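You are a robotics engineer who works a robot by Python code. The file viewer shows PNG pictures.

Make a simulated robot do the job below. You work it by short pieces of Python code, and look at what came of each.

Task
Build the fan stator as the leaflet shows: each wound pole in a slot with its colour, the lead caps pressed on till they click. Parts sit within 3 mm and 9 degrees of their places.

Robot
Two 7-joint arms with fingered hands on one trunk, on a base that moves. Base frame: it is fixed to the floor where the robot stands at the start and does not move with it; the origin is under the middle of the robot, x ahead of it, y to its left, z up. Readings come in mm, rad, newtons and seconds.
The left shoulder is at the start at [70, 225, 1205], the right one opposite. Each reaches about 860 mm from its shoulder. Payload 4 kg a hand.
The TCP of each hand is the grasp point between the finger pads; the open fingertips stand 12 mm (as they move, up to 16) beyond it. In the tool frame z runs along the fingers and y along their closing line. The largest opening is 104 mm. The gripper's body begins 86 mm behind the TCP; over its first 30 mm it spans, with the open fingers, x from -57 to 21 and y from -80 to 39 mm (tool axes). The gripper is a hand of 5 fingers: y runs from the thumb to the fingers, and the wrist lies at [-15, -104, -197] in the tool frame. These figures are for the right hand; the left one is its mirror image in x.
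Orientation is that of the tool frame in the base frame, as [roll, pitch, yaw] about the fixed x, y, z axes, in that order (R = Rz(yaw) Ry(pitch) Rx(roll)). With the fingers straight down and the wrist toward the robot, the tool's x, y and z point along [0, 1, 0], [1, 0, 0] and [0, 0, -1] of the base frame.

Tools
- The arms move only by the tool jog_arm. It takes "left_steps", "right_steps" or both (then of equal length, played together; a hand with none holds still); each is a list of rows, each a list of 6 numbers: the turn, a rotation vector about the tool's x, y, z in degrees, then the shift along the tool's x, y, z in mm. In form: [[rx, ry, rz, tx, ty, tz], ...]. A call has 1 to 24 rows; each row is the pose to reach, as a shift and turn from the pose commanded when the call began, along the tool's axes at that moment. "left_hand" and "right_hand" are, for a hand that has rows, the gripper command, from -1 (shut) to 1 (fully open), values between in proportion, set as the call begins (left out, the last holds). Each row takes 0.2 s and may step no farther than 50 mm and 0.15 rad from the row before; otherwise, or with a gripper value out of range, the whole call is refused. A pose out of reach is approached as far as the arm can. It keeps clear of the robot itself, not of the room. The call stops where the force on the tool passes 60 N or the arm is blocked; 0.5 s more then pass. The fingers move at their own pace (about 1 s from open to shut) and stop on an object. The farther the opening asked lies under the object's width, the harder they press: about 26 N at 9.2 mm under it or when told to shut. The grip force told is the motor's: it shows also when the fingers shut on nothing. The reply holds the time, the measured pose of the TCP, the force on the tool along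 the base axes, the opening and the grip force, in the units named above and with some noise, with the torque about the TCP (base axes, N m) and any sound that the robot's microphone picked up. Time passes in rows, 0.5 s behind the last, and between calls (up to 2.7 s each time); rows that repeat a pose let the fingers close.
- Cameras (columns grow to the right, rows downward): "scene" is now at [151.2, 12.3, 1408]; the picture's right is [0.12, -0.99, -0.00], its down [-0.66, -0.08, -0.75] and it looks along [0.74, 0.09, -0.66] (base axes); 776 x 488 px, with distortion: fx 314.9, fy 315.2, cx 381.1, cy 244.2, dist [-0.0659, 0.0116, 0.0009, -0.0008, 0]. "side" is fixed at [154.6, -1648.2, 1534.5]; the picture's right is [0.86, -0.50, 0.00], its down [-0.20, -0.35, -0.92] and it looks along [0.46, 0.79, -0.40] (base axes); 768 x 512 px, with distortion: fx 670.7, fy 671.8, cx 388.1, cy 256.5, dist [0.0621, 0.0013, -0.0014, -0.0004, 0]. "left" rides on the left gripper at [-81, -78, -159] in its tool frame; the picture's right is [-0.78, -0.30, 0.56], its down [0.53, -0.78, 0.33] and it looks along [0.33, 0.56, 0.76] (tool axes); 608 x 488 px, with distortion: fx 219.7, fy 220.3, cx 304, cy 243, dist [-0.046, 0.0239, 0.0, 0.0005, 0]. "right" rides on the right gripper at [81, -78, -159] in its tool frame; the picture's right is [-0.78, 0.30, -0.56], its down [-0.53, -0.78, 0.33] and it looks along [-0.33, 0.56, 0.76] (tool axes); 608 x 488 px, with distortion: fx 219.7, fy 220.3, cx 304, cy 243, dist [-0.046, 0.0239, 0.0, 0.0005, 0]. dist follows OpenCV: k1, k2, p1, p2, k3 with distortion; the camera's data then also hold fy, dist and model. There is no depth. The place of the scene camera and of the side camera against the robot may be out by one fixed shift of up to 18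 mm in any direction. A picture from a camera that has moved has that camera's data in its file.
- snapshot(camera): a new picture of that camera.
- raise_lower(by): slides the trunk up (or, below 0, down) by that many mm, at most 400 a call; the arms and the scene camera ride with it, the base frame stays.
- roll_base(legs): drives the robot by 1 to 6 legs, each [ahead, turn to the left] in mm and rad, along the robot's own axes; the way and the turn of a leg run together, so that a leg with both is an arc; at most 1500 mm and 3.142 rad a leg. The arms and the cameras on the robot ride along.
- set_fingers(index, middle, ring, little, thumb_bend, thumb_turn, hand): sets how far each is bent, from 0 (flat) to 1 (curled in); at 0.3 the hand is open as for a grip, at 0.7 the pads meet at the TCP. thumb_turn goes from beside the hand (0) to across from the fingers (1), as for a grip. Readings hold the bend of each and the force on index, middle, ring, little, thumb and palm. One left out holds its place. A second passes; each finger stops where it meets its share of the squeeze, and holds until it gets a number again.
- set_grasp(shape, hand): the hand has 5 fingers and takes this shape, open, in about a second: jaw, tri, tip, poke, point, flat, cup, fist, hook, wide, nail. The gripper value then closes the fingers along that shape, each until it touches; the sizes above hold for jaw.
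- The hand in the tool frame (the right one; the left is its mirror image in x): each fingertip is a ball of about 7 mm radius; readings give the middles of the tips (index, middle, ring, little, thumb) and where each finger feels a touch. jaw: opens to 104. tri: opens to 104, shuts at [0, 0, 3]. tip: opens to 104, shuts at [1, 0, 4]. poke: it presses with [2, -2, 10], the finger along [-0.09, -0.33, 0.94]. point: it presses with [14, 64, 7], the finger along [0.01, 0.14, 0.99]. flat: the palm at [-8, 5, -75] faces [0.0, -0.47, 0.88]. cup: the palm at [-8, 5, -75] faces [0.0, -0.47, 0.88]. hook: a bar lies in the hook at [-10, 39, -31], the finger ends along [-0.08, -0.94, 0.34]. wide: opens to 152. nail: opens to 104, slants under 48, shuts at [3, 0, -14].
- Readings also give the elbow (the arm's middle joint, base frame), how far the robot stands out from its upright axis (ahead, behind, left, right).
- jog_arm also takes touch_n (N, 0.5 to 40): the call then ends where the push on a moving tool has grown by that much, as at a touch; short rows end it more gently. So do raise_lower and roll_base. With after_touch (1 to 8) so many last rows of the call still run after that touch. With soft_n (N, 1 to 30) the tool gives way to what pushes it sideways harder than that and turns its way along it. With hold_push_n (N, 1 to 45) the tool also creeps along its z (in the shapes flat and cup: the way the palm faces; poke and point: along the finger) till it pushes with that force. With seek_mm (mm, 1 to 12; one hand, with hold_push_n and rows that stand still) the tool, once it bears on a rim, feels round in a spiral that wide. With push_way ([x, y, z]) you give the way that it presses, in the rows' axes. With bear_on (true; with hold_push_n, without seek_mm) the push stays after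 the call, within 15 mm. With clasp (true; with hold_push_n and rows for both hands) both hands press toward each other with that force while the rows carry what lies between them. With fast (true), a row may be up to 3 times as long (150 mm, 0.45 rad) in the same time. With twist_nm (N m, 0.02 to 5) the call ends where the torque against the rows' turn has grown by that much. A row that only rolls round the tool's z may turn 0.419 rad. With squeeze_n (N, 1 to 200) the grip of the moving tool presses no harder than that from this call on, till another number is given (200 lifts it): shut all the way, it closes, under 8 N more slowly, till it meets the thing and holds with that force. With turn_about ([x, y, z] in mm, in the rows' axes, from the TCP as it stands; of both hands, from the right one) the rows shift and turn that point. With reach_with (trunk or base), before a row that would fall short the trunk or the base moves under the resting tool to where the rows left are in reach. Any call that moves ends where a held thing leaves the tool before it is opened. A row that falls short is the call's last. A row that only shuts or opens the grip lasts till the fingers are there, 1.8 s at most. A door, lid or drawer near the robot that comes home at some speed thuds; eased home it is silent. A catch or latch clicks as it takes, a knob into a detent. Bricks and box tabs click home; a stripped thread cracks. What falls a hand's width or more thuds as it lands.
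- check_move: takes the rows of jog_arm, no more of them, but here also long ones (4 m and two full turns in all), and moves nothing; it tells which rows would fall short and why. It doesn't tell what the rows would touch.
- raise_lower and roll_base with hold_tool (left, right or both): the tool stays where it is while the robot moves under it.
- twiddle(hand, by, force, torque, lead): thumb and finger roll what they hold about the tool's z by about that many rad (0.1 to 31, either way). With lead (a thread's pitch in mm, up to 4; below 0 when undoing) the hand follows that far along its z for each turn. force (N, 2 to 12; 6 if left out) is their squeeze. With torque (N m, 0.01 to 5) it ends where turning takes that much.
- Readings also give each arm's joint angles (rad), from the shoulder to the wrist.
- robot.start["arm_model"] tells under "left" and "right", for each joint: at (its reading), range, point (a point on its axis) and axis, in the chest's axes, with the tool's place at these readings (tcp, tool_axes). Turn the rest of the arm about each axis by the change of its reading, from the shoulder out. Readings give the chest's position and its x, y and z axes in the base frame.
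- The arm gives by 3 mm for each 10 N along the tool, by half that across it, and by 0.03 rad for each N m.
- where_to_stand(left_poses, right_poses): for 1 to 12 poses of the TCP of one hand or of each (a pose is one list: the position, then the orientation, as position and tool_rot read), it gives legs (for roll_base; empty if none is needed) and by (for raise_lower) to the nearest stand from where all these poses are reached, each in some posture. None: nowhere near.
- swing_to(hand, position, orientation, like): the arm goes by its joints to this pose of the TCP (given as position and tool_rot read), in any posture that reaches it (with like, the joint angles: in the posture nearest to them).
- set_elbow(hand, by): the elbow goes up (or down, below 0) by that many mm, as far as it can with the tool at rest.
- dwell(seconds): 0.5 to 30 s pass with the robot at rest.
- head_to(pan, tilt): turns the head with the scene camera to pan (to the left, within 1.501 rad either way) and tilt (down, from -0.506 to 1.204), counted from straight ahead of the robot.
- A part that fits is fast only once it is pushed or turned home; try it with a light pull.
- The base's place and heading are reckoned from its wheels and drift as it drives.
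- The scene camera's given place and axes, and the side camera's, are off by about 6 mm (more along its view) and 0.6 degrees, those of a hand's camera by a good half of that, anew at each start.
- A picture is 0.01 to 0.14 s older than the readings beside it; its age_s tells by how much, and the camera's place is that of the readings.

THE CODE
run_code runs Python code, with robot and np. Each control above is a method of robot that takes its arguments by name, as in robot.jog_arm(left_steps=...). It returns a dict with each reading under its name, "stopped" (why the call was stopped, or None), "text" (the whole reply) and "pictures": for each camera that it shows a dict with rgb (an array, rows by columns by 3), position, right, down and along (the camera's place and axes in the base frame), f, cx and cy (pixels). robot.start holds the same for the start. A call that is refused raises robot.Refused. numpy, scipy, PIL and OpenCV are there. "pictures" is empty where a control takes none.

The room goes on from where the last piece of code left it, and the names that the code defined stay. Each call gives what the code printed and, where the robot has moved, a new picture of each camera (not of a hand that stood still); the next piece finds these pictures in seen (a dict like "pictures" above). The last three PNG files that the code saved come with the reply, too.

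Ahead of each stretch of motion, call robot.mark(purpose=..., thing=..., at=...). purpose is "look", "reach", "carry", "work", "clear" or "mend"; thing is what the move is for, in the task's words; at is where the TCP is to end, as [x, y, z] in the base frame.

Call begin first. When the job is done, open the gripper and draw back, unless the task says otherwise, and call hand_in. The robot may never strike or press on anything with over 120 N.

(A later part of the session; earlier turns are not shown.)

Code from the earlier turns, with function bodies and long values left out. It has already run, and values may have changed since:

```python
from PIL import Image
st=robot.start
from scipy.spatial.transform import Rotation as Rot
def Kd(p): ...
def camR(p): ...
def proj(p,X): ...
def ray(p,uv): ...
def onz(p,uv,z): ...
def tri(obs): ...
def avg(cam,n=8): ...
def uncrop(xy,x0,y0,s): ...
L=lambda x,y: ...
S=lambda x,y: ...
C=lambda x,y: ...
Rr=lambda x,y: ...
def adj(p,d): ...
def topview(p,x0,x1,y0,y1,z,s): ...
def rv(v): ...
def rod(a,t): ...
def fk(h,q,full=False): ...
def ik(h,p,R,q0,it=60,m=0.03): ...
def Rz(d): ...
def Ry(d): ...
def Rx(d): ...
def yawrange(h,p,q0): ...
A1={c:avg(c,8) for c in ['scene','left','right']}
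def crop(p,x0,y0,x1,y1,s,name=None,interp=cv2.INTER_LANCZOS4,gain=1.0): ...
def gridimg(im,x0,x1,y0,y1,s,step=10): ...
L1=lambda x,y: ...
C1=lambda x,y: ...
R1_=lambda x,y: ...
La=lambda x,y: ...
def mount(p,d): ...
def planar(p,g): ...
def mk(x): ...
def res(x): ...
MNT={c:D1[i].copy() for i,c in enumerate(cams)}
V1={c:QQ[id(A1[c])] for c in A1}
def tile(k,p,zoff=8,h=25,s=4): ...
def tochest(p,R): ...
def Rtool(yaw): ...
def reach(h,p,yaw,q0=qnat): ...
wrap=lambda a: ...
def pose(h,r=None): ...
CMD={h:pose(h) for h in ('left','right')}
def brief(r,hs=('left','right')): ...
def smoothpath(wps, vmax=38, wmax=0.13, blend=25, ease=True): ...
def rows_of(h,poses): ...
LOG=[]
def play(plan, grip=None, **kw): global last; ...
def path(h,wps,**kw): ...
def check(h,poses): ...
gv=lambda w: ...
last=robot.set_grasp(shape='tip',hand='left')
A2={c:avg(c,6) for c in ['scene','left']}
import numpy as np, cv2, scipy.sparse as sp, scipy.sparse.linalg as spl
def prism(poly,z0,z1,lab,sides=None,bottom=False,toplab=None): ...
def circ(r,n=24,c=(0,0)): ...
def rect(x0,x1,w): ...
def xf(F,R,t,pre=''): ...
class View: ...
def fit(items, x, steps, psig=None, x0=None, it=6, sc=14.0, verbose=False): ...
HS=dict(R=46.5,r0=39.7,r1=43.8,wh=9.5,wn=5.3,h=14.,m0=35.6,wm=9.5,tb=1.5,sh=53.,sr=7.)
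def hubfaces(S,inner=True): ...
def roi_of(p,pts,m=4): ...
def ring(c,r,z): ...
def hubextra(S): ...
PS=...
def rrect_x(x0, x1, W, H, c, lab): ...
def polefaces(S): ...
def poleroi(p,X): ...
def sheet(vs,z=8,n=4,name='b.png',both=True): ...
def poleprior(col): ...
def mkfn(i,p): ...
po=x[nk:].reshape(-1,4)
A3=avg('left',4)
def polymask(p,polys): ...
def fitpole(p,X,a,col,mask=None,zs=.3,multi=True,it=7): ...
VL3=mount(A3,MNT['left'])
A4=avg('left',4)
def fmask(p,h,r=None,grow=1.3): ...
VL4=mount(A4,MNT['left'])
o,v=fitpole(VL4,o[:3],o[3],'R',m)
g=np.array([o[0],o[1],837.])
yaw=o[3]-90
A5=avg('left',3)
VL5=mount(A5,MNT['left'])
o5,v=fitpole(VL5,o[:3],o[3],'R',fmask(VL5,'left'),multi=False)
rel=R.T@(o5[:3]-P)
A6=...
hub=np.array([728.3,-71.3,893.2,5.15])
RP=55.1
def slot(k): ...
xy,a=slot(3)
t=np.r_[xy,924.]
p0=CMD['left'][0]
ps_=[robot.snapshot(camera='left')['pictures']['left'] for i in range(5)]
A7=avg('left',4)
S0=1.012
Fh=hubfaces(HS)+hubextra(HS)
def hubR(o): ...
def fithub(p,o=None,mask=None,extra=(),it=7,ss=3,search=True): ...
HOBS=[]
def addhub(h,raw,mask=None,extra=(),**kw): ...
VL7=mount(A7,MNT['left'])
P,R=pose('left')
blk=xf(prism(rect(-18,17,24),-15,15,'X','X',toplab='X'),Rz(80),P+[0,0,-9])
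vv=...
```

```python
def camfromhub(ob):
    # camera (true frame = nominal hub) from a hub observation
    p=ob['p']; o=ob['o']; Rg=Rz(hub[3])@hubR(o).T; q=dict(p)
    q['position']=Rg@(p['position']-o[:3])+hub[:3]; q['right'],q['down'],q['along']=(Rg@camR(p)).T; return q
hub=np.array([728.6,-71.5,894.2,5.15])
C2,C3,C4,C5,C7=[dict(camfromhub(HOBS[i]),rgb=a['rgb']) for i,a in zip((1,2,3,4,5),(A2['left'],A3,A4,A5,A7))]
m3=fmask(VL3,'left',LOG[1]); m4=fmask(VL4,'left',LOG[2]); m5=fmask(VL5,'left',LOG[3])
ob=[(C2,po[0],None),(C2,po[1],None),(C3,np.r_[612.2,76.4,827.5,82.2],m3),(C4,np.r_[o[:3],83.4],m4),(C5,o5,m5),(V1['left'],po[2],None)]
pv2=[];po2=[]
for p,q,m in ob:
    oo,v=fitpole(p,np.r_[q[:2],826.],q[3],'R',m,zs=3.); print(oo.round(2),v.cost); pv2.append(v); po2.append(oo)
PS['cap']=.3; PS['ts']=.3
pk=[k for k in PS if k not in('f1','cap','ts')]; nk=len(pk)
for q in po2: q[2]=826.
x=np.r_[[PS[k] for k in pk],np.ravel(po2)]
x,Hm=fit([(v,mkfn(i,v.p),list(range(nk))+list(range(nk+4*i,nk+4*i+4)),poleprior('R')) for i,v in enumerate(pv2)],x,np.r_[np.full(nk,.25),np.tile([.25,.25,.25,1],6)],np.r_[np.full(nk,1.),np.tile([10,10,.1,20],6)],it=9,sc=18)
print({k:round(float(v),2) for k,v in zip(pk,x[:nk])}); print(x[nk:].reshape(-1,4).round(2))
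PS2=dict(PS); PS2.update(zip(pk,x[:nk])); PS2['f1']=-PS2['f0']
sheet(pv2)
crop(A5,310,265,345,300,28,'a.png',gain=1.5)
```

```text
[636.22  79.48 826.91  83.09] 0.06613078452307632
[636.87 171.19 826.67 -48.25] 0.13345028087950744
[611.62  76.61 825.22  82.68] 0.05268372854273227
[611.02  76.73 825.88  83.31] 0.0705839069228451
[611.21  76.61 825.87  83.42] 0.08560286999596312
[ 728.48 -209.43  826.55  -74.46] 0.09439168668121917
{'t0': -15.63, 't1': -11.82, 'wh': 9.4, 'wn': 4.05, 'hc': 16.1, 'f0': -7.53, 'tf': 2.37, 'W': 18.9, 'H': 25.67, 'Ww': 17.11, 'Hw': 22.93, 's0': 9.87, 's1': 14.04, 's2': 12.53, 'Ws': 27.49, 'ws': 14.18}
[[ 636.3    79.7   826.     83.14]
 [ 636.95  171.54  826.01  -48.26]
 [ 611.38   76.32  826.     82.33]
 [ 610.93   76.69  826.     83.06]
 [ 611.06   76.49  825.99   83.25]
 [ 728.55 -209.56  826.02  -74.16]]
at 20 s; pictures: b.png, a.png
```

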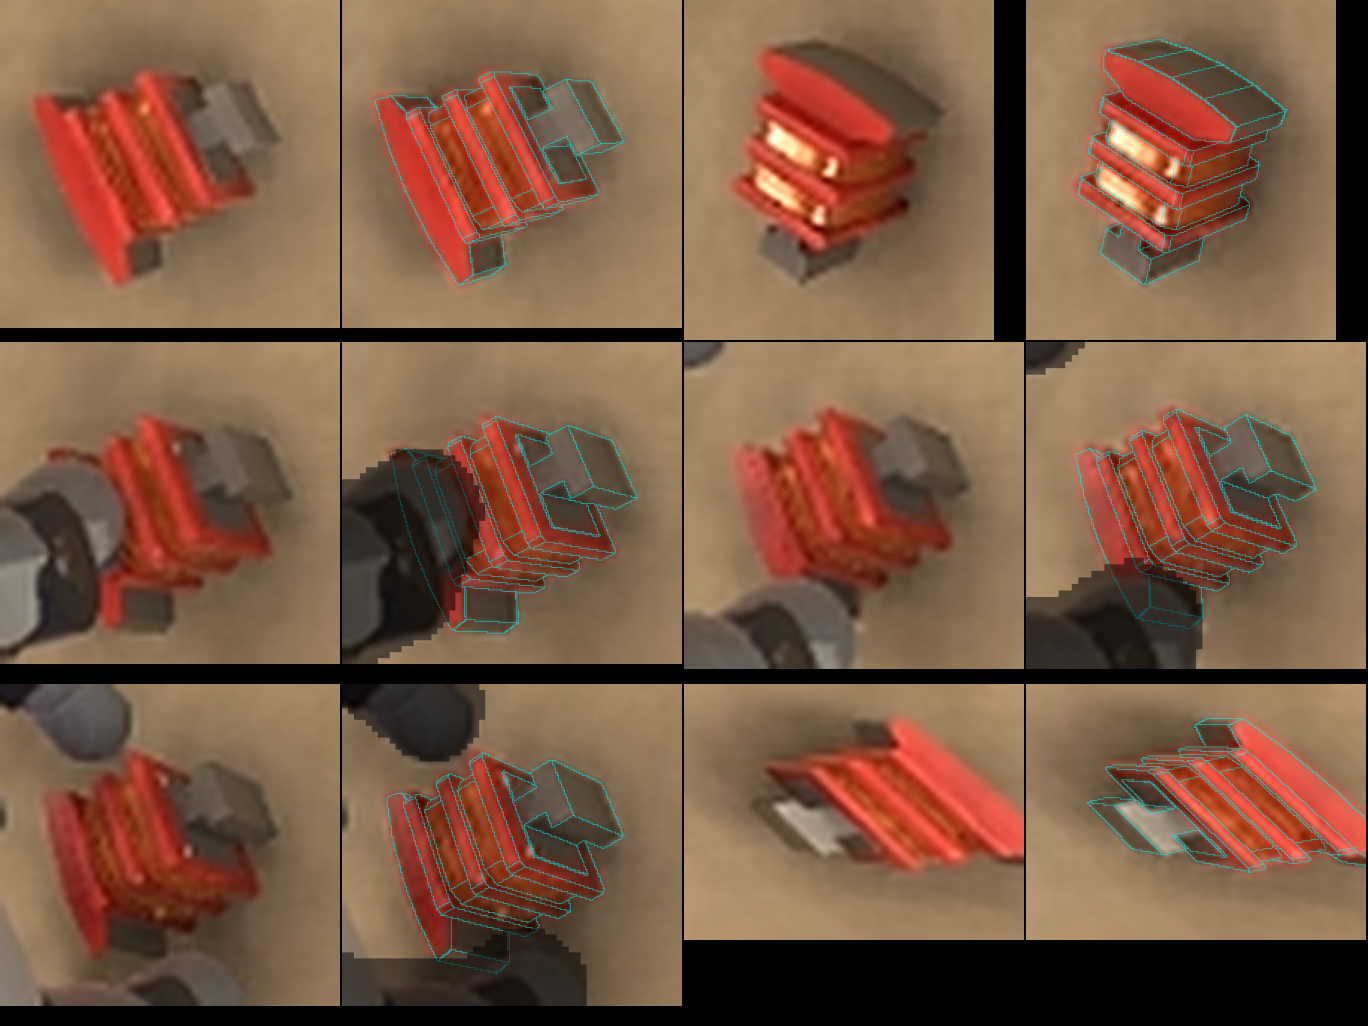

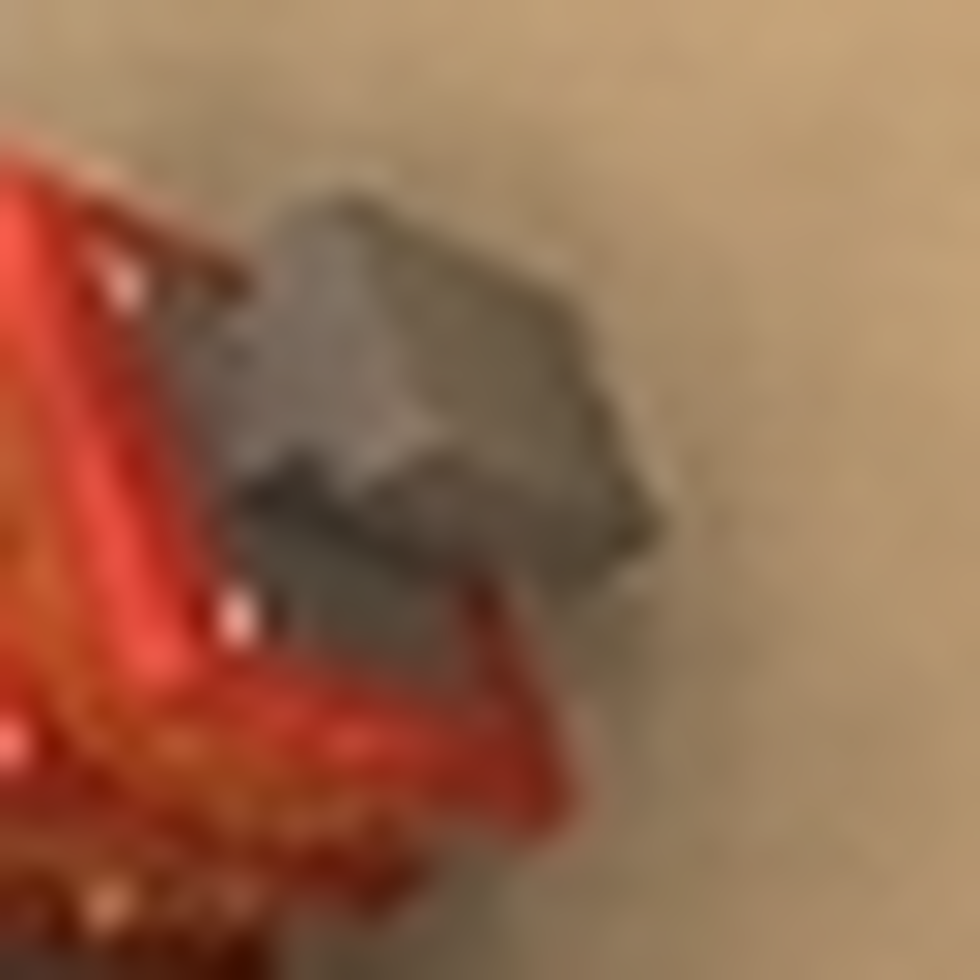

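```python
PS=PS2; Fp=polefaces(PS)
CT={}
for h,sx in (('left',-1),('right',1)):
    Rm=np.array([[-0.777,sx*0.296,-sx*0.5555],[-sx*0.5345,-0.777,0.3325],[-sx*0.3327,0.5555,0.762]]).T; U,_,Vt=np.linalg.svd(Rm); CT[h]=(np.array([sx*81.,-78,-159]),U@Vt)
def toolfromcam(p,h):
    # tool pose that belongs to a mount-corrected camera p
    d=MNT[h]; Rc=camR(p)@rv(d[3:]).T; pc=p['position']-Rc@d[:3]; R=Rc@CT[h][1].T; return pc-R@CT[h][0],R
def fmask(p,h,r=None,grow=1.3):
    r=r or last; P,R=toolfromcam(p,h); T=np.array(r[h+'_fingertips']); m=np.ones((488,608),np.uint8); sx=1 if h=='right' else -1
    def cap(a,b,ra,rb):
        for t in np.linspace(0,1,8):
            X=P+R@(a+(b-a)*t); c=proj(p,X)[0]; d=(X-p['position'])@p['along']; rr=(ra+(rb-ra)*t)*p['f']/d+grow
            cv2.circle(m,(int(c[0]*16),int(c[1]*16)),int(rr*16),0,-1,cv2.LINE_8,4)
    th=T[4]; ix=T[0]
    j=th+np.array([0,-9,-17.]); cap(th,j,7.3,9.5); cap(j,np.array([0,(th[1]-42)/2-6,-50.]),9.5,11)
    j=ix+np.array([0,8,-16.]); cap(ix,j,7.,8.5); cap(j,np.array([sx*5,(ix[1]+50)/2,-45.]),8.5,10)
    return m
def poleR(o): return Rz(o[3])@rv(np.radians([o[4],o[5],0]))   # o[4]: roll about the radial axis, o[5]: pitch (+ = shoe down)
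def fitheld(p,o,col,mask,bg=(),it=9,ps=(10,10,10,20,10,10),search=True):
    v=View(p,poleroi(p,o[:3]),ss=5,cell=5,mask=mask); pr0=poleprior(col); pr=lambda l:(pr0(l) if l[0] in 'gcw' else None)
    fn=lambda x:(xf(Fp,poleR(x),x[:3])+list(bg),camR(p),p['position']); o=np.array(o,float)
    if search:
        best=[]; f2=lambda x:(xf(Fp,poleR(x),x[:3]),camR(p),p['position'])
        for du in (-3,-1.5,0,1.5,3):
            for dw in (-3,-1.5,0,1.5,3):
                q=o+np.r_[du,dw,0,0,0,0]; v.solve(v.render(*f2(q)),pr,25); best.append((v.cost,tuple(q)))
        o=np.array(min(best)[1])
    o,Hm=fit([(v,fn,list(range(6)),pr)],o,[.25,.25,.25,1,1,1],ps,it=it,sc=16)
    return o,Hm,v
def nearhub(k,n=2): return [f for f in xf(hubfaces(HS),Rz(hub[3]),hub[:3]) if f[2]!='X' and min((int(''.join(c for c in f[2][1:3] if c.isdigit()))-k)%14,(k-int(''.join(c for c in f[2][1:3] if c.isdigit())))%14)<=n]
def rep(o,k):
    a=hub[3]+k*360/14; Rs=Rz(a); tb=o[:3]+poleR(o)@np.array([(PS['t0']+PS['t1'])/2,0,-8]); d=Rs.T@(tb-hub[:3]); d[0]-=(HS['r0']+HS['r1'])/2
    print('tenon foot: radial %.2f tang %.2f above %.2f | yaw %.1f roll %.1f pitch %.1f'%(*d,wrap(o[3]-a),o[4],o[5])); return d
P,R=toolfromcam(C7,'left'); print(P,pose('left')[0]); m7=fmask(C7,'left')
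oh,Hm,v=fitheld(C7,np.r_[P+R@[0,0,10],80,0,0],'R',m7,nearhub(3)); print(oh.round(2),v.cost,np.sqrt(np.diag(np.linalg.inv(Hm))).round(2),'in tool',(R.T@(oh[:3]-P)).round(2)); rep(oh,3)
P5,R5_=toolfromcam(C5,'left'); print('on table, in tool',R5_.T@(np.array([611.06,76.49,826])-P5))
C6=dict(C5,rgb=A6['rgb']); o6,H6,v6=fitheld(C6,np.r_[610,76.4,826,78,0,0],'R',fmask(C6,'left',LOG[4])); print(o6.round(2),R5_.T@(o6[:3]-P5))
Image.fromarray(np.hstack(v.show(12,1.5))).save('a.png');Image.fromarray(np.hstack(v6.show(12,1.5))).save('b.png')
```

```text
[734.28749379 -14.59973741 921.1672242 ] [735.8 -15.3 922.4]
[738.33 -13.58 906.1   86.15   5.01   0.93] 0.27449918072561186 [0.49 0.44 1.03 1.09 1.25 0.64] in tool [ 1.2   4.03 15.06]
tenon foot: radial 3.40 tang -2.12 above 4.16 | yaw 3.9 roll 5.0 pitch 0.9
on table, in tool [-1.15227545  1.90517653  8.63853575]
[610.29  76.15 825.31  77.98   2.47   0.96] [-1.5749584   1.18074647  9.32836986]
at 20 s; pictures: a.png, b.png
```

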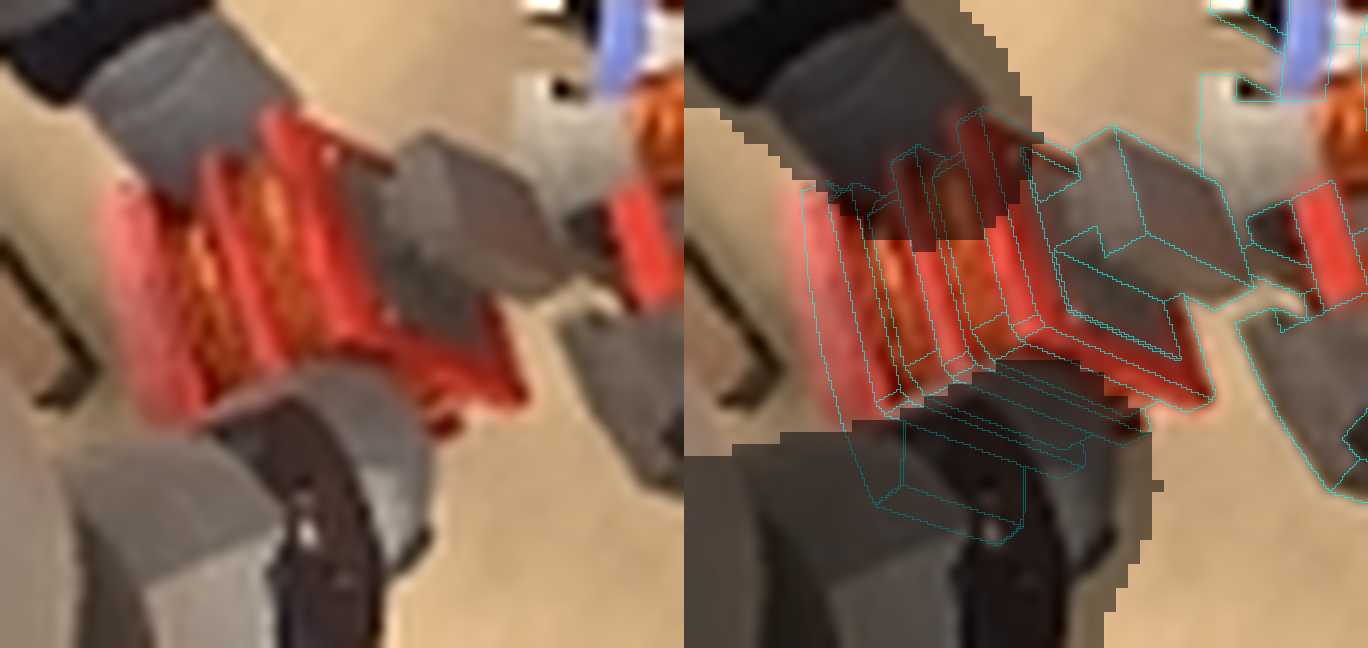

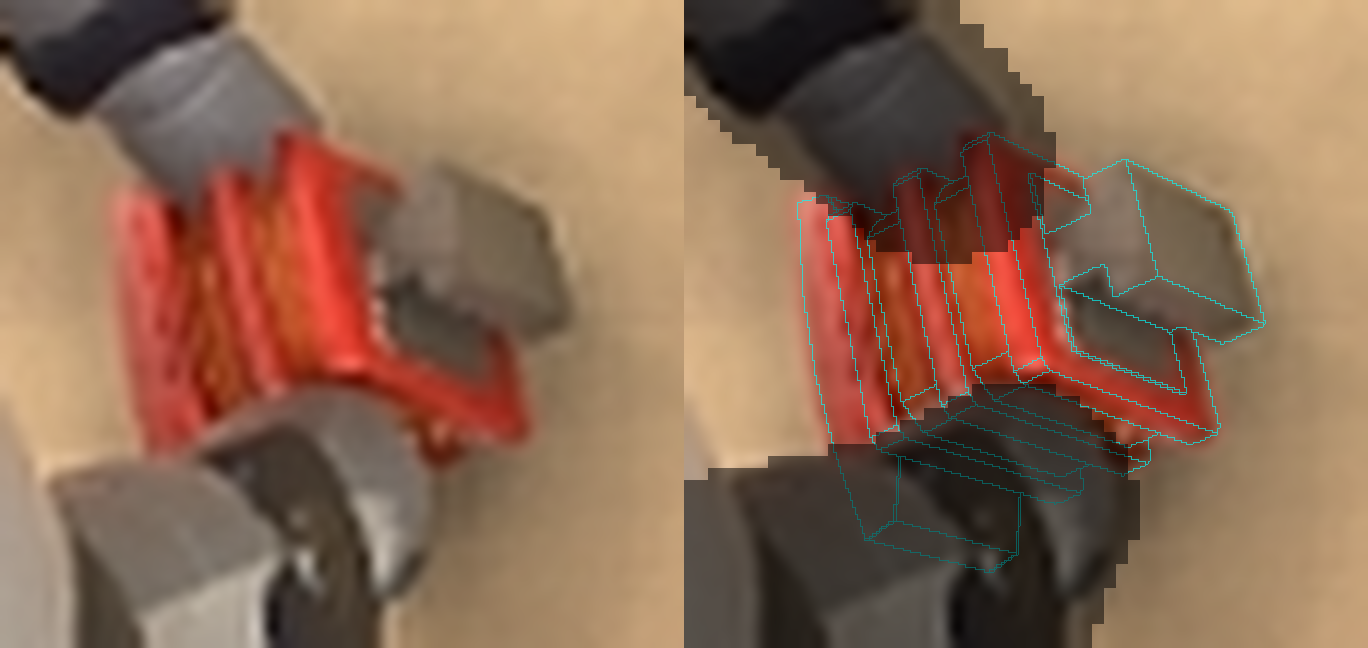

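```python
def fingerfaces(h,P,R,T,pc,thumbX=True):
    # flat discs facing the camera along index and thumb
    F=[]; sx=1 if h=='right' else -1
    def cap(a,b,ra,rb,lab,n=4):
        for i,t in enumerate(np.linspace(0,1,n)):
            X=P+R@(a+(b-a)*t); nrm=pc-X; nrm/=np.linalg.norm(nrm); e1=np.cross(nrm,[0.3,0.2,1]); e1/=np.linalg.norm(e1); e2=np.cross(nrm,e1)
            c=circ(ra+(rb-ra)*t,14); F.append((X+c[:,:1]*e1+c[:,1:]*e2,nrm,lab if lab=='X' else lab+str(i)))
    th=np.array(T[4]); ix=np.array(T[0])
    j=th+np.array([0,-9,-17.]); cap(th,j,8.,10.3,'X'); cap(j,np.array([0,(th[1]-42)/2-6,-50.]),10.3,11.5,'X')
    j=ix+np.array([0,8,-16.]); cap(ix,j,7.,8.,'ix'); cap(j,np.array([sx*5,(ix[1]+50)/2,-45.]),9.,10.5,'X')
    return F
def hubref(cam,raw,extra=(),mask=None,far=False,it=6):
    p=mount(raw,MNT[cam]); o=np.r_[hub,0,0]
    v=View(p,roi_of(p,np.vstack([ring(o,49,o[2]),ring(o,49,o[2]-19)])),ss=5 if far else 3,mask=mask,blur=BLUR[cam])
    fn=lambda x:(xf(Fh,hubR(x),x[:3])+list(extra),camR(p),p['position'])
    o,Hm=fit([(v,fn,list(range(6)),None)],o,[.3,.3,.35,.35,.5,.5],[2,2,2,.25,.2,.2] if far else [4,4,4,.5,.4,.4],it=it)
    q=camfromhub(dict(p=p,o=o)); return q,o,Hm,v
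BLUR=dict(left=.55,right=.7,scene=.7,side=.6)
S7=avg('scene',8); R7_=avg('right',8)
P,R=toolfromcam(C7,'left'); T=last['left_fingertips']
Cs,os_,_,vs_=hubref('scene',S7,blk+fingerfaces('left',P,R,T,S7['position']),far=True); print(os_.round(2),vs_.cost)
Cr,or_,_,vr_=hubref('right',R7_,blk+fingerfaces('left',P,R,T,R7_['position']),far=True); print(or_.round(2),vr_.cost)
def fitheld(cs,h,P,R,T,o,col,bg=(),it=8,y0=None,z0=None,search=False,ss=5):
    # cs: [(cam name, hub-referenced camera)], o: world pose guess. x = centre in tool axes + world angles
    pr0=poleprior(col); pr=lambda l:(pr0(l) if l[0] in 'gcw' else None); items=[]
    for nm,p in cs:
        v=View(p,poleroi(p,o[:3]),ss=ss,cell=5,blur=BLUR[nm]); ex=fingerfaces(h,P,R,T,p['position'])+list(bg)
        items.append((v,lambda x,p=p,ex=ex:(xf(Fp,poleR(x),P+R@x[:3])+ex,camR(p),p['position']),list(range(6)),pr))
    x=np.r_[R.T@(o[:3]-P),o[3:]]; x0=x.copy(); ps=np.array([10,10,10,20,10,10.])
    if y0: x0[1],ps[1]=y0
    if z0: x0[2],ps[2]=z0
    if search:
        v,fn=items[0][:2]; best=[]
        for du in (-3,-1.5,0,1.5,3):
            for dw in (-1.5,0,1.5):
                q=x+np.r_[du,dw,0,0,0,0]; v.solve(v.render(*fn(q)),pr,25); best.append((v.cost,tuple(q)))
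        x=np.array(min(best)[1])
    x,Hm=fit(items,x,[.25,.25,.25,1,1,1],ps,x0=x0,it=it,sc=16)
    print('in tool',x[:3].round(2),'sd',np.sqrt(np.diag(np.linalg.inv(Hm))).round(2),'cost',[round(i[0].cost,3) for i in items])
    return np.r_[P+R@x[:3],x[3:]],x,[i[0] for i in items]
og=np.r_[P+R@[-1.5,1,9],85,3,0]
for cs,kw in (([('left',C7)],{}),([('left',C7)],dict(y0=(.9,.3),z0=(8.7,.5))),([('left',C7),('scene',Cs),('right',Cr)],{})):
    oh,xt,vv=fitheld(cs,'left',P,R,T,og,'R',nearhub(3),**kw); rep(oh,3)
sheet(vv+[vs_,vr_],name='a.png')
```

```text
[ 7.2799e+02 -7.2050e+01  8.9579e+02  5.0700e+00  4.0000e-02 -8.0000e-02] 0.1534015513584061
[ 7.2901e+02 -6.9320e+01  8.9614e+02  4.6700e+00 -9.0000e-02  3.0000e-02] 0.11565868115135022
in tool [-0.64  1.78 10.28] sd [0.39 0.44 0.86 0.8  1.1  0.62] cost [0.328]
tenon foot: radial 1.46 tang -0.66 above 8.80 | yaw 4.0 roll 1.0 pitch 0.5
in tool [-1.27  0.99  8.7 ] sd [0.18 0.19 0.37 0.76 0.99 0.57] cost [0.329]
tenon foot: radial 0.83 tang -0.09 above 10.29 | yaw 4.5 roll 0.7 pitch 0.1
in tool [-1.1   1.15  9.12] sd [0.17 0.14 0.33 0.6  0.7  0.48] cost [0.329, 0.223, 0.153]
tenon foot: radial 1.01 tang -0.19 above 9.86 | yaw 4.3 roll 0.7 pitch 0.0
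at 20 s; pictures: a.png
```

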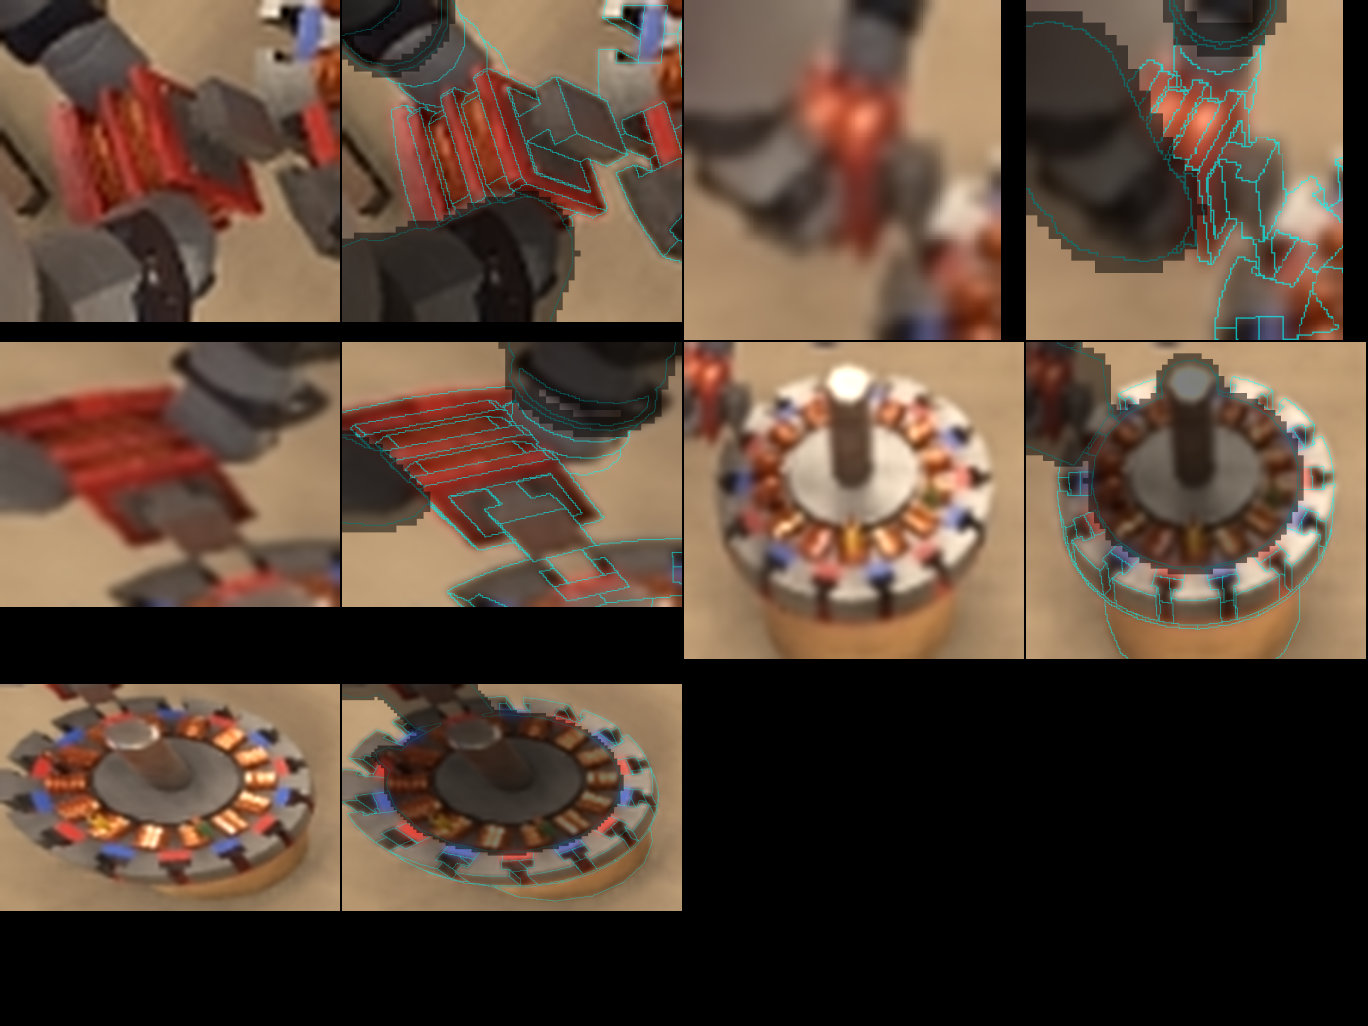

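```python
UT=(PS['t0']+PS['t1'])/2; RT=(HS['r0']+HS['r1'])/2
def target(k,above,dr=0,dt=0):
    a=hub[3]+k*360/14; return hub[:3]+Rz(a)@np.array([RT-UT+dr,dt,above+8]),Rz(a)
def corrected(h,oh,P,k,above,dr=0,dt=0,tilt=1.0,base=None):
    # commanded pose that takes the held pole from its measured pose to the wanted one
    Xt,Rt=target(k,above,dr,dt); Rp=poleR(oh); foot=np.array([UT,0,-8.])
    w=Rot.from_matrix(Rt@Rp.T).as_rotvec(); w[:2]*=tilt; D=rv(w)
    Pn=(Xt+Rt@foot)+D@(P-(oh[:3]+Rp@foot)); c=base or CMD[h]
    return c[0]+(Pn-P),D@c[1]
def measure(h,k,col,xt,y0,z0,others=(),n=4,search=False,extra=(),show=True,it=6):
    raw=avg(h,n); p=mount(raw,MNT[h]); P,R=toolfromcam(p,h); T=last[h+'_fingertips']
    ang=np.r_[xt[3:]]; blk=xf(prism(rect(-17,16,23),-14,14,'X','X',toplab='X'),Rz(ang[0]),P+R@xt[:3]); ex=list(extra)
    C,o,Hm,vh=hubref(h,raw,blk+ex+fingerfaces(h,P,R,T,p['position']))
    HOBS.append(dict(h=h,raw={a:b for a,b in raw.items() if a!='rgb'},p={a:b for a,b in p.items() if a!='rgb'},o=o,H=Hm))
    P,R=toolfromcam(C,h); cs=[(h,C)]
    for c in others:
        rw=avg(c,n); cs.append((c,hubref(c,rw,blk+ex+fingerfaces(h,P,R,T,rw['position']),far=True)[0]))
    oh,x,vv=fitheld(cs,h,P,R,T,np.r_[P+R@xt[:3],ang],col,nearhub(k)+ex,y0=y0,z0=z0,search=search,it=it)
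    print('hub',o.round(2),'tool',P.round(2),'cmd',CMD[h][0].round(2),'read',last[h+'_position']); d=rep(oh,k)
    if show: Image.fromarray(np.hstack(vv[0].show(12,1.5))).save('a.png')
    return dict(o=oh,x=x,P=P,R=R,d=d,vv=vv,C=C,vh=vh)
tg=corrected('left',oh,P,3,5.8,dr=.2,tilt=.5); print(tg[0]-CMD['left'][0])
play({'left':path('left',[tg],vmax=3)}); brief(last,['left']); print(last['left_fingertips'])
xt[3]-=4.3
ms=measure('left',3,'R',xt,(1.1,.3),(9.,.5),others=('scene','right'))
```

```text
[ 0.71513198 -0.7949735  -4.06225908]
left [736.5 -15.2 919.2] yaw -5.9 z-axis [ 0.003 -0.    -1.   ] F [-0.4, 0.5, -0.8] T [0.02, -0.04, 0.01] w 15.2 g 16.3
  > left joints allow a turn about the tool's z of: [3.665, -0.873]
[[-1.2, 14.5, 3.9], [8.6, -1.7, -58.7], [24.6, -5.4, -66.1], [36.3, -4.8, -70.8], [-0.6, -14.5, 3.0]]
in tool [-1.41  1.08  8.9 ] sd [0.15 0.12 0.27 0.61 0.68 0.54] cost [0.327, 0.282, 0.162]
hub [ 7.2873e+02 -7.2270e+01  8.9468e+02  5.0900e+00  1.9000e-01 -6.0000e-02] tool [734.42 -16.18 917.49] cmd [736.4  -17.49 919.94] read [736.5, -15.2, 919.2]
tenon foot: radial -0.90 tang 0.17 above 6.32 | yaw 2.0 roll 1.2 pitch -0.3
at 21 s; pictures: scene, left, side, a.png
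```

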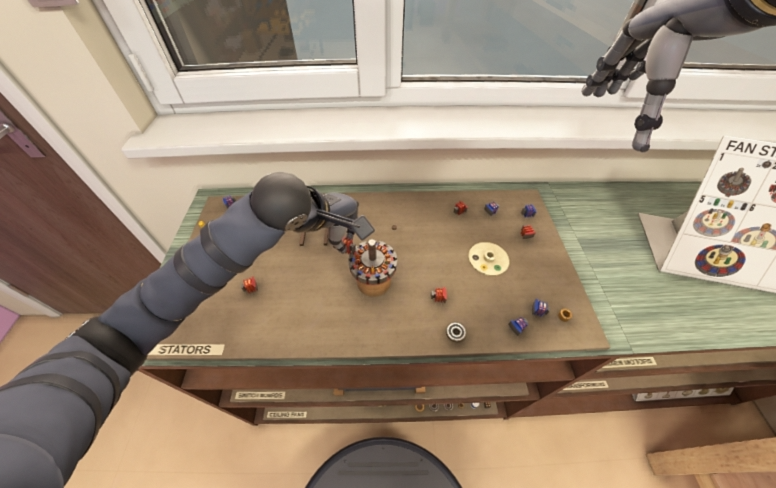

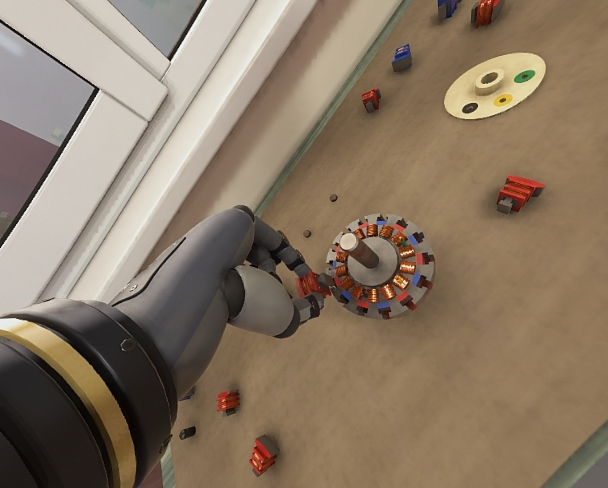

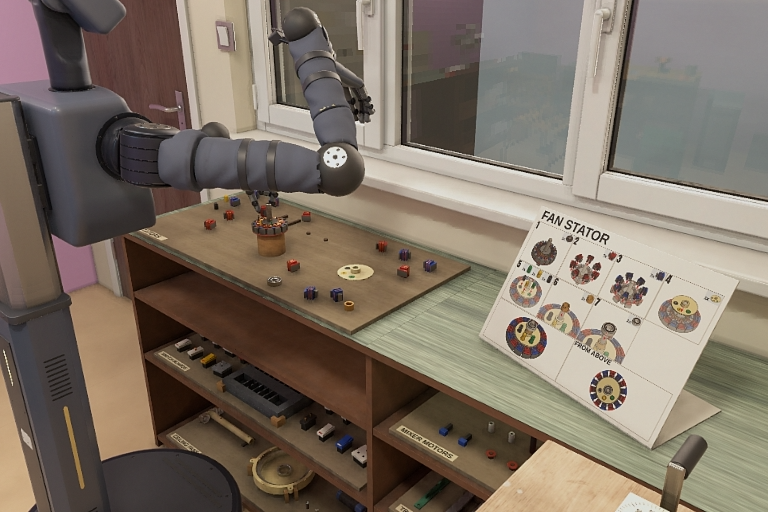

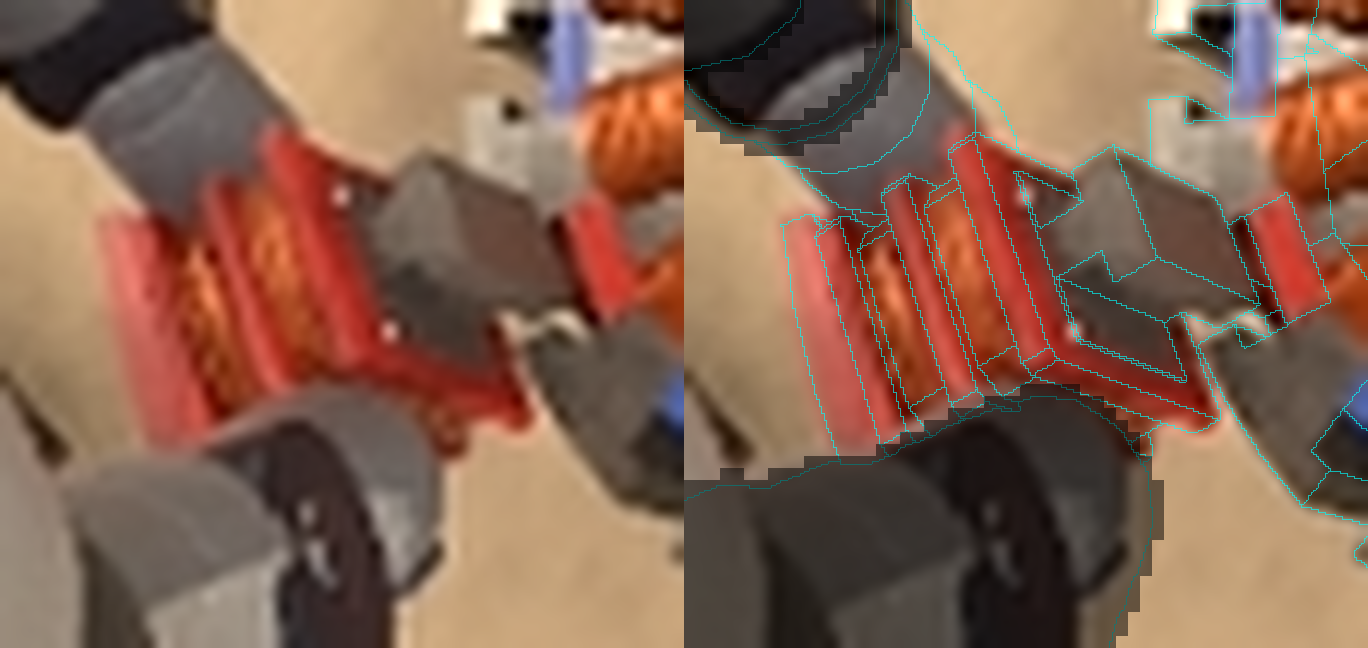

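```python
tg=corrected('left',ms['o'],ms['P'],3,1.0,dr=.1,tilt=.5); print(tg[0]-CMD['left'][0])
mid=(np.r_[tg[0][:2],CMD['left'][0][2]-1],tg[1])
play({'left':[mid,tg]},touch_n=2); brief(last,['left']); print(last['left_fingertips'])
xt=ms['x'].copy(); xt[3]-=2
ms=measure('left',3,'R',xt,(1.1,.3),(9.,.5),others=('scene','right'))
```

```text
[ 0.67262095  1.01087268 -5.37269937]
left [737.  -14.9 914.8] yaw -8.2 z-axis [ 0.013 -0.007 -1.   ] F [0.8, 0.5, -0.6] T [0.01, 0.0, 0.0] w 15.3 g 16.6
  > left joints allow a turn about the tool's z of: [3.491, -0.873]
[[-1.2, 14.5, 3.9], [8.6, -1.7, -58.7], [24.6, -5.4, -66.1], [36.3, -4.8, -70.8], [-2.5, -14.0, 3.5]]
in tool [-2.08  1.14  8.88] sd [0.16 0.12 0.26 0.6  0.72 0.6 ] cost [0.298, 0.279, 0.194]
hub [ 7.2876e+02 -7.0800e+01  8.9412e+02  5.1300e+00  3.1000e-01 -1.3000e-01] tool [735.83 -15.1  912.16] cmd [737.08 -16.48 914.57] read [737.0, -14.9, 914.8]
tenon foot: radial -0.54 tang -1.14 above 1.29 | yaw 1.7 roll 0.8 pitch 0.8
at 22 s; pictures: scene, left, side, a.png
```

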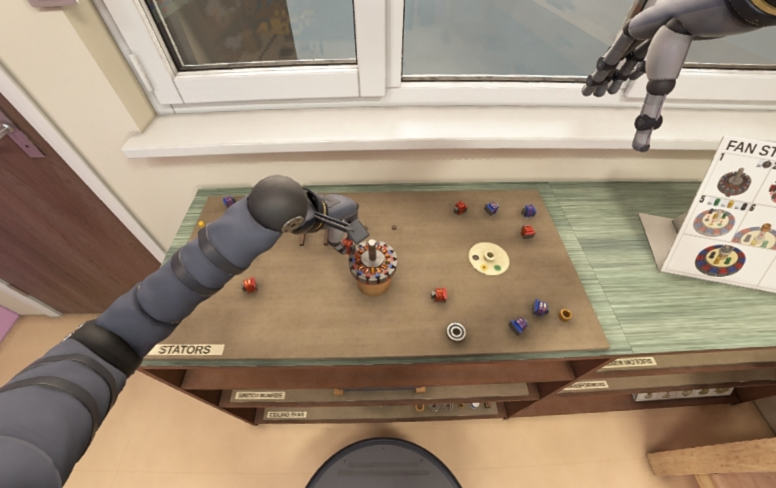

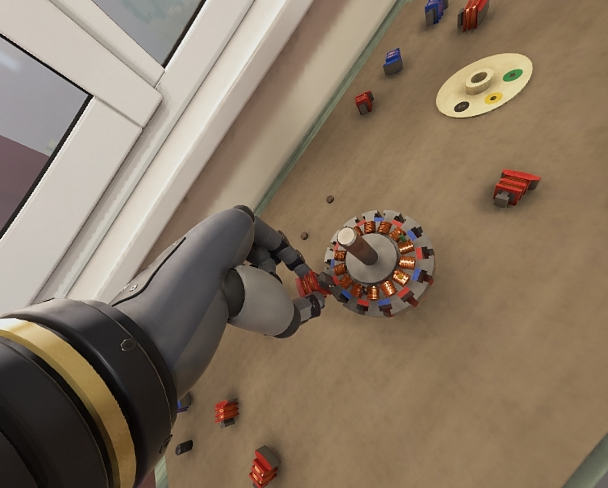

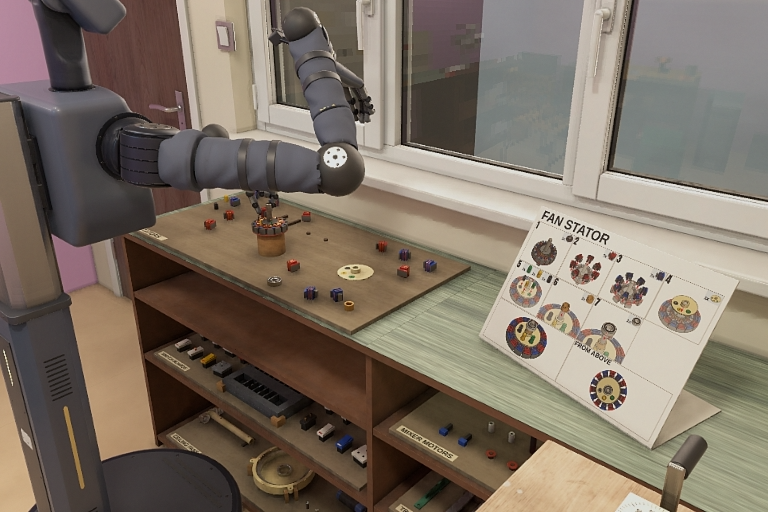

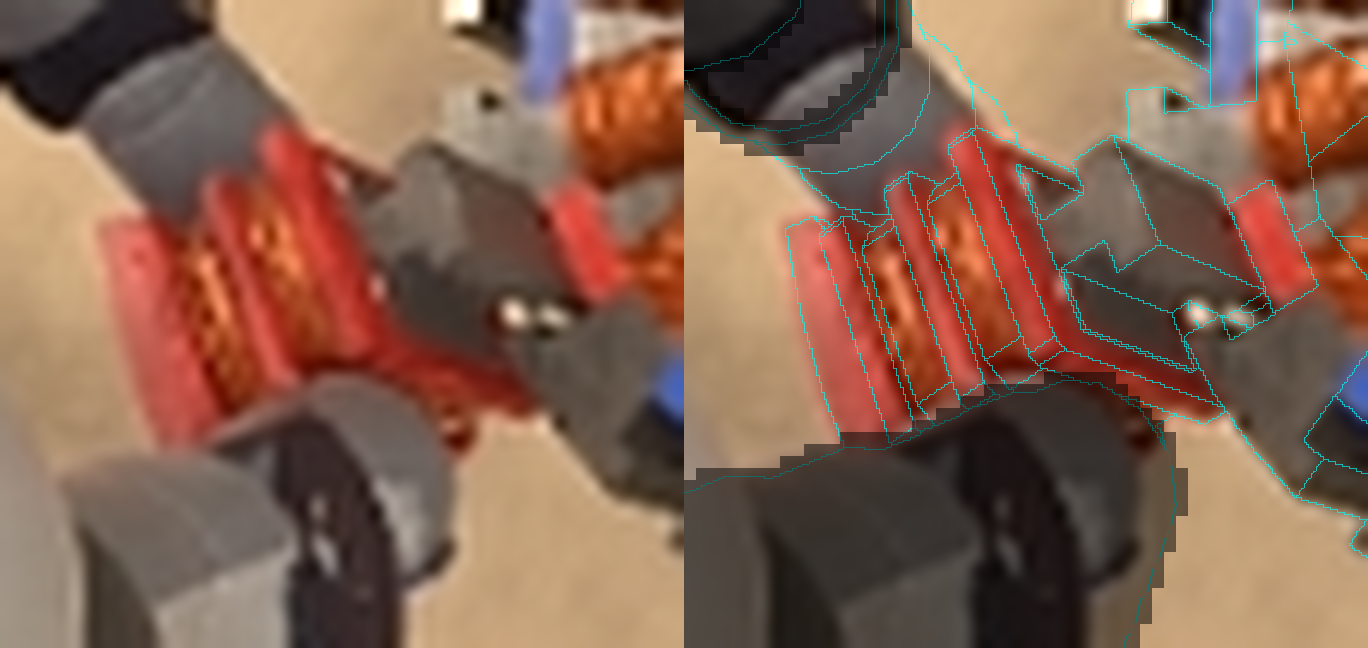

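```python
for L_ in LOG[-4:]: print(L_['time'],L_['left_bend'],L_['left_finger forces'],L_.get('left_touch'))
tg=corrected('left',ms['o'],ms['P'],3,0.9,dr=0,tilt=0); print(tg[0]-CMD['left'][0])
play({'left':[tg]+[(tg[0]+[0,0,-z],tg[1]) for z in (1,2,3,4.5,6)]},touch_n=2.5); brief(last,['left']); print(last['left_fingertips'],last['time'])
xt=ms['x'].copy(); xt[3]-=1.7
ms=measure('left',3,'R',xt,(1.1,.3),(9.,.5),others=('scene','right'))
```

```text
17.5 [0.64, 0.97, 0.99, 1.0, 0.65, 1.0] [15.1, 0.0, 0.0, 0.0, 15.0, 0.0] [[-1.1, 10.4, 4.3], None, None, None, [-0.8, -9.2, 3.1]]
19.8 [0.64, 1.0, 1.0, 1.0, 0.65, 1.0] [15.0, 0.1, 0.0, 0.1, 15.1, 0.0] [[-0.1, 10.9, 4.2], None, None, None, [0.1, -8.8, 2.6]]
20.9 [0.64, 1.0, 1.0, 1.0, 0.65, 1.0] [14.8, 0.1, 0.0, 0.1, 14.8, 0.0] [[-0.6, 10.2, 4.0], None, None, None, [0.0, -9.4, 3.3]]
21.7 [0.64, 1.0, 1.0, 1.0, 0.65, 1.0] [14.8, 0.1, 0.1, 0.1, 14.8, 0.0] [[-0.9, 10.1, 4.1], None, None, None, [-0.9, -8.7, 2.6]]
[-0.59244577  0.66587237 -0.39222008]
left [736.8 -15.5 908.4] yaw -9.8 z-axis [ 0.013 -0.005 -1.   ] F [-0.1, 0.8, -0.2] T [0.03, 0.0, -0.02] w 15.2 g 15.9
STOPPED: stopped in row 6 (left hand): the force on the tool changed by as much as was asked; the commanded pose now lies on the row's line, as far along as the tool got
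  > left joints allow a turn about the tool's z of: [3.491, -0.873]
  > stopped in row 6 (left hand): the force on the tool changed by as much as was asked; the commanded pose now lies on the row's line, as far along as the tool got
[[-1.2, 14.5, 3.9], [8.6, -1.7, -58.7], [24.6, -5.4, -66.1], [36.3, -4.8, -70.8], [-0.7, -14.1, 3.8]] 23.4
in tool [-1.53  1.13  8.99] sd [0.17 0.14 0.27 0.63 0.77 0.66] cost [0.326, 0.305, 0.198]
hub [ 7.2876e+02 -7.1760e+01  8.9528e+02  5.1500e+00  3.3000e-01 -6.0000e-02] tool [735.42 -14.92 908.6 ] cmd [736.8 -15.5 908.4] read [736.8, -15.5, 908.4]
tenon foot: radial 0.05 tang 0.19 above -2.30 | yaw -1.9 roll 0.7 pitch 1.1
at 23 s; pictures: scene, left, side, a.png
```

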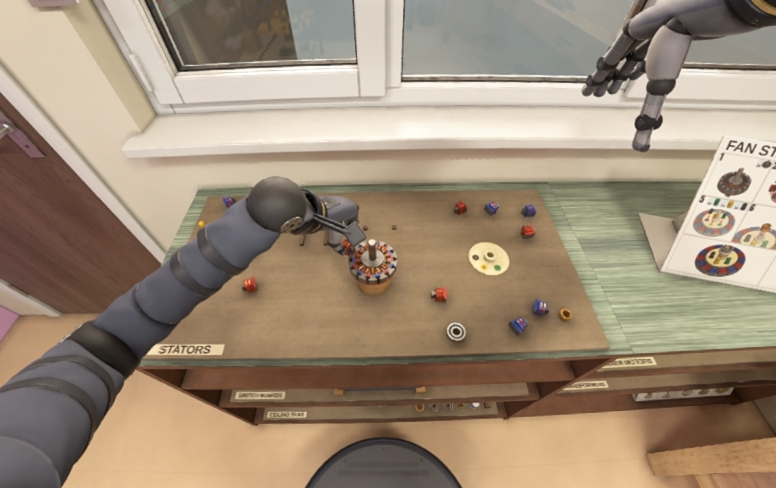

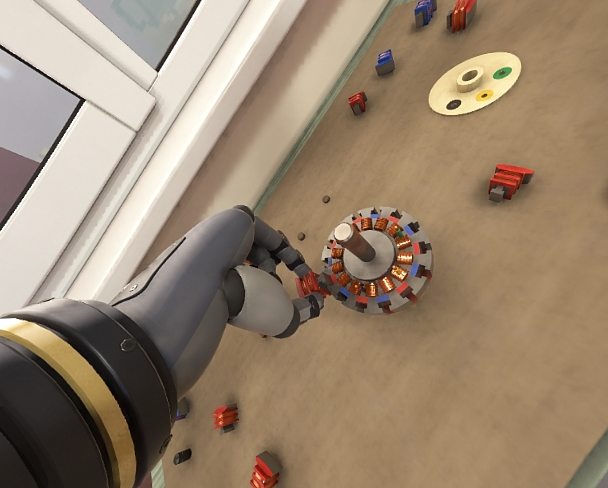

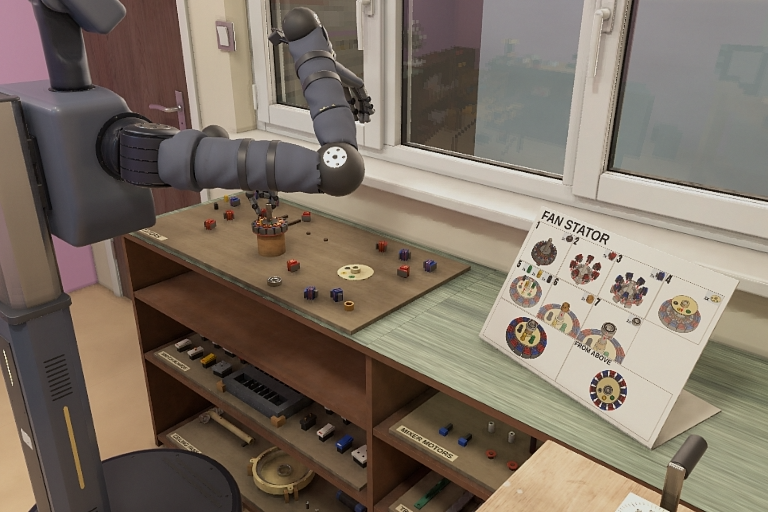

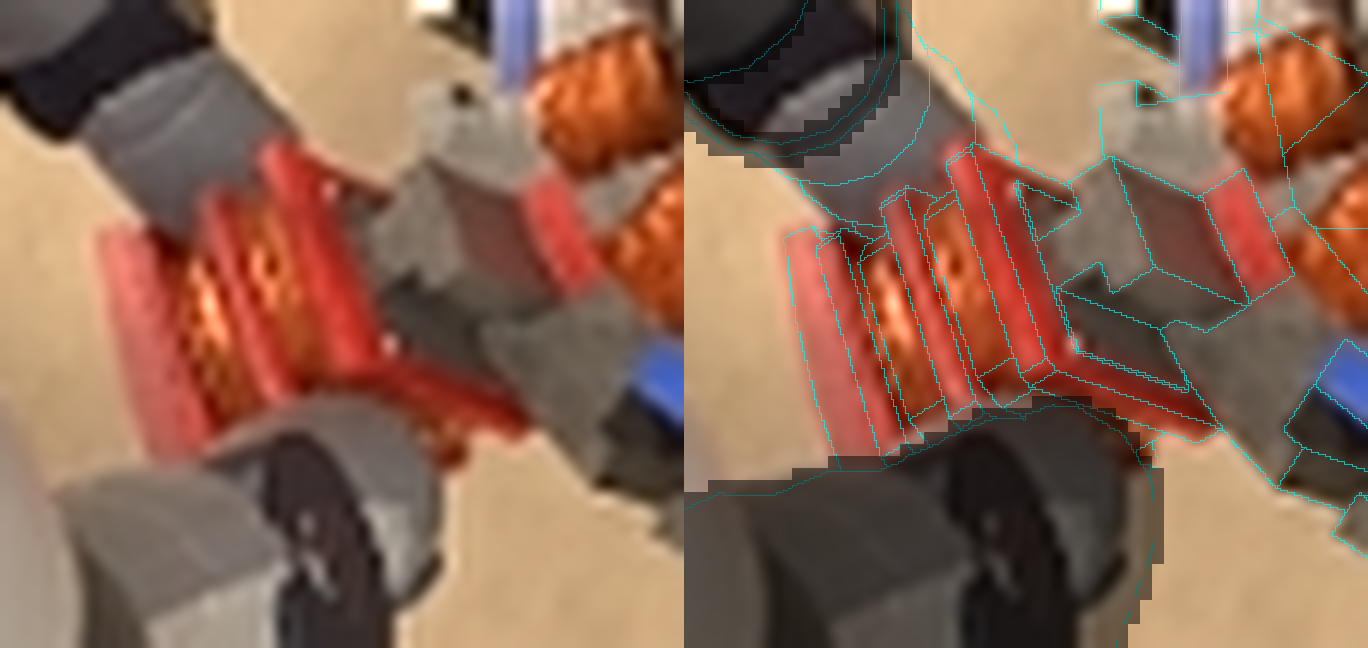

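```python
robot.mark(purpose='work',thing='red wound pole',at=[736.5,-15.5,894.0])
tg=corrected('left',ms['o'],ms['P'],3,ms['d'][2],dr=0,tilt=0); print(tg[0]-CMD['left'][0])
play({'left':[(tg[0]+[0,0,-z],tg[1]) for z in np.arange(2,19,2)]},touch_n=7); brief(last,['left']); print(last['left_fingertips'],last['time'])
xt=ms['x'].copy(); xt[3]+=1.9
ms=measure('left',3,'R',xt,(1.1,.3),(9.,1.5),others=('scene','right'))
```

```text
[-0.3166913  -0.03480893  0.        ]
left [736.9 -16.4 895.8] yaw -8.0 z-axis [ 0.017 -0.006 -1.   ] F [-0.5, 0.7, 4.9] T [-0.01, 0.05, 0.01] w 15.5 g 16.1
  > left joints allow a turn about the tool's z of: [3.491, -0.873]
[[-1.2, 14.5, 3.9], [8.6, -1.7, -58.7], [24.6, -5.4, -66.1], [36.3, -4.8, -70.8], [0.3, -14.2, 3.3]] 25.6
in tool [-0.8   1.22  9.27] sd [0.27 0.23 0.42 0.8  1.19 0.83] cost [0.317, 0.328, 0.272]
hub [ 7.2805e+02 -7.1440e+01  8.9425e+02  5.1100e+00  4.2000e-01 -7.0000e-02] tool [734.93 -14.86 893.67] cmd [736.48 -15.53 890.4 ] read [736.9, -16.4, 895.8]
tenon foot: radial 0.69 tang 0.33 above -17.33 | yaw 0.3 roll 3.3 pitch 1.8
at 26 s; pictures: scene, left, side, a.png
```

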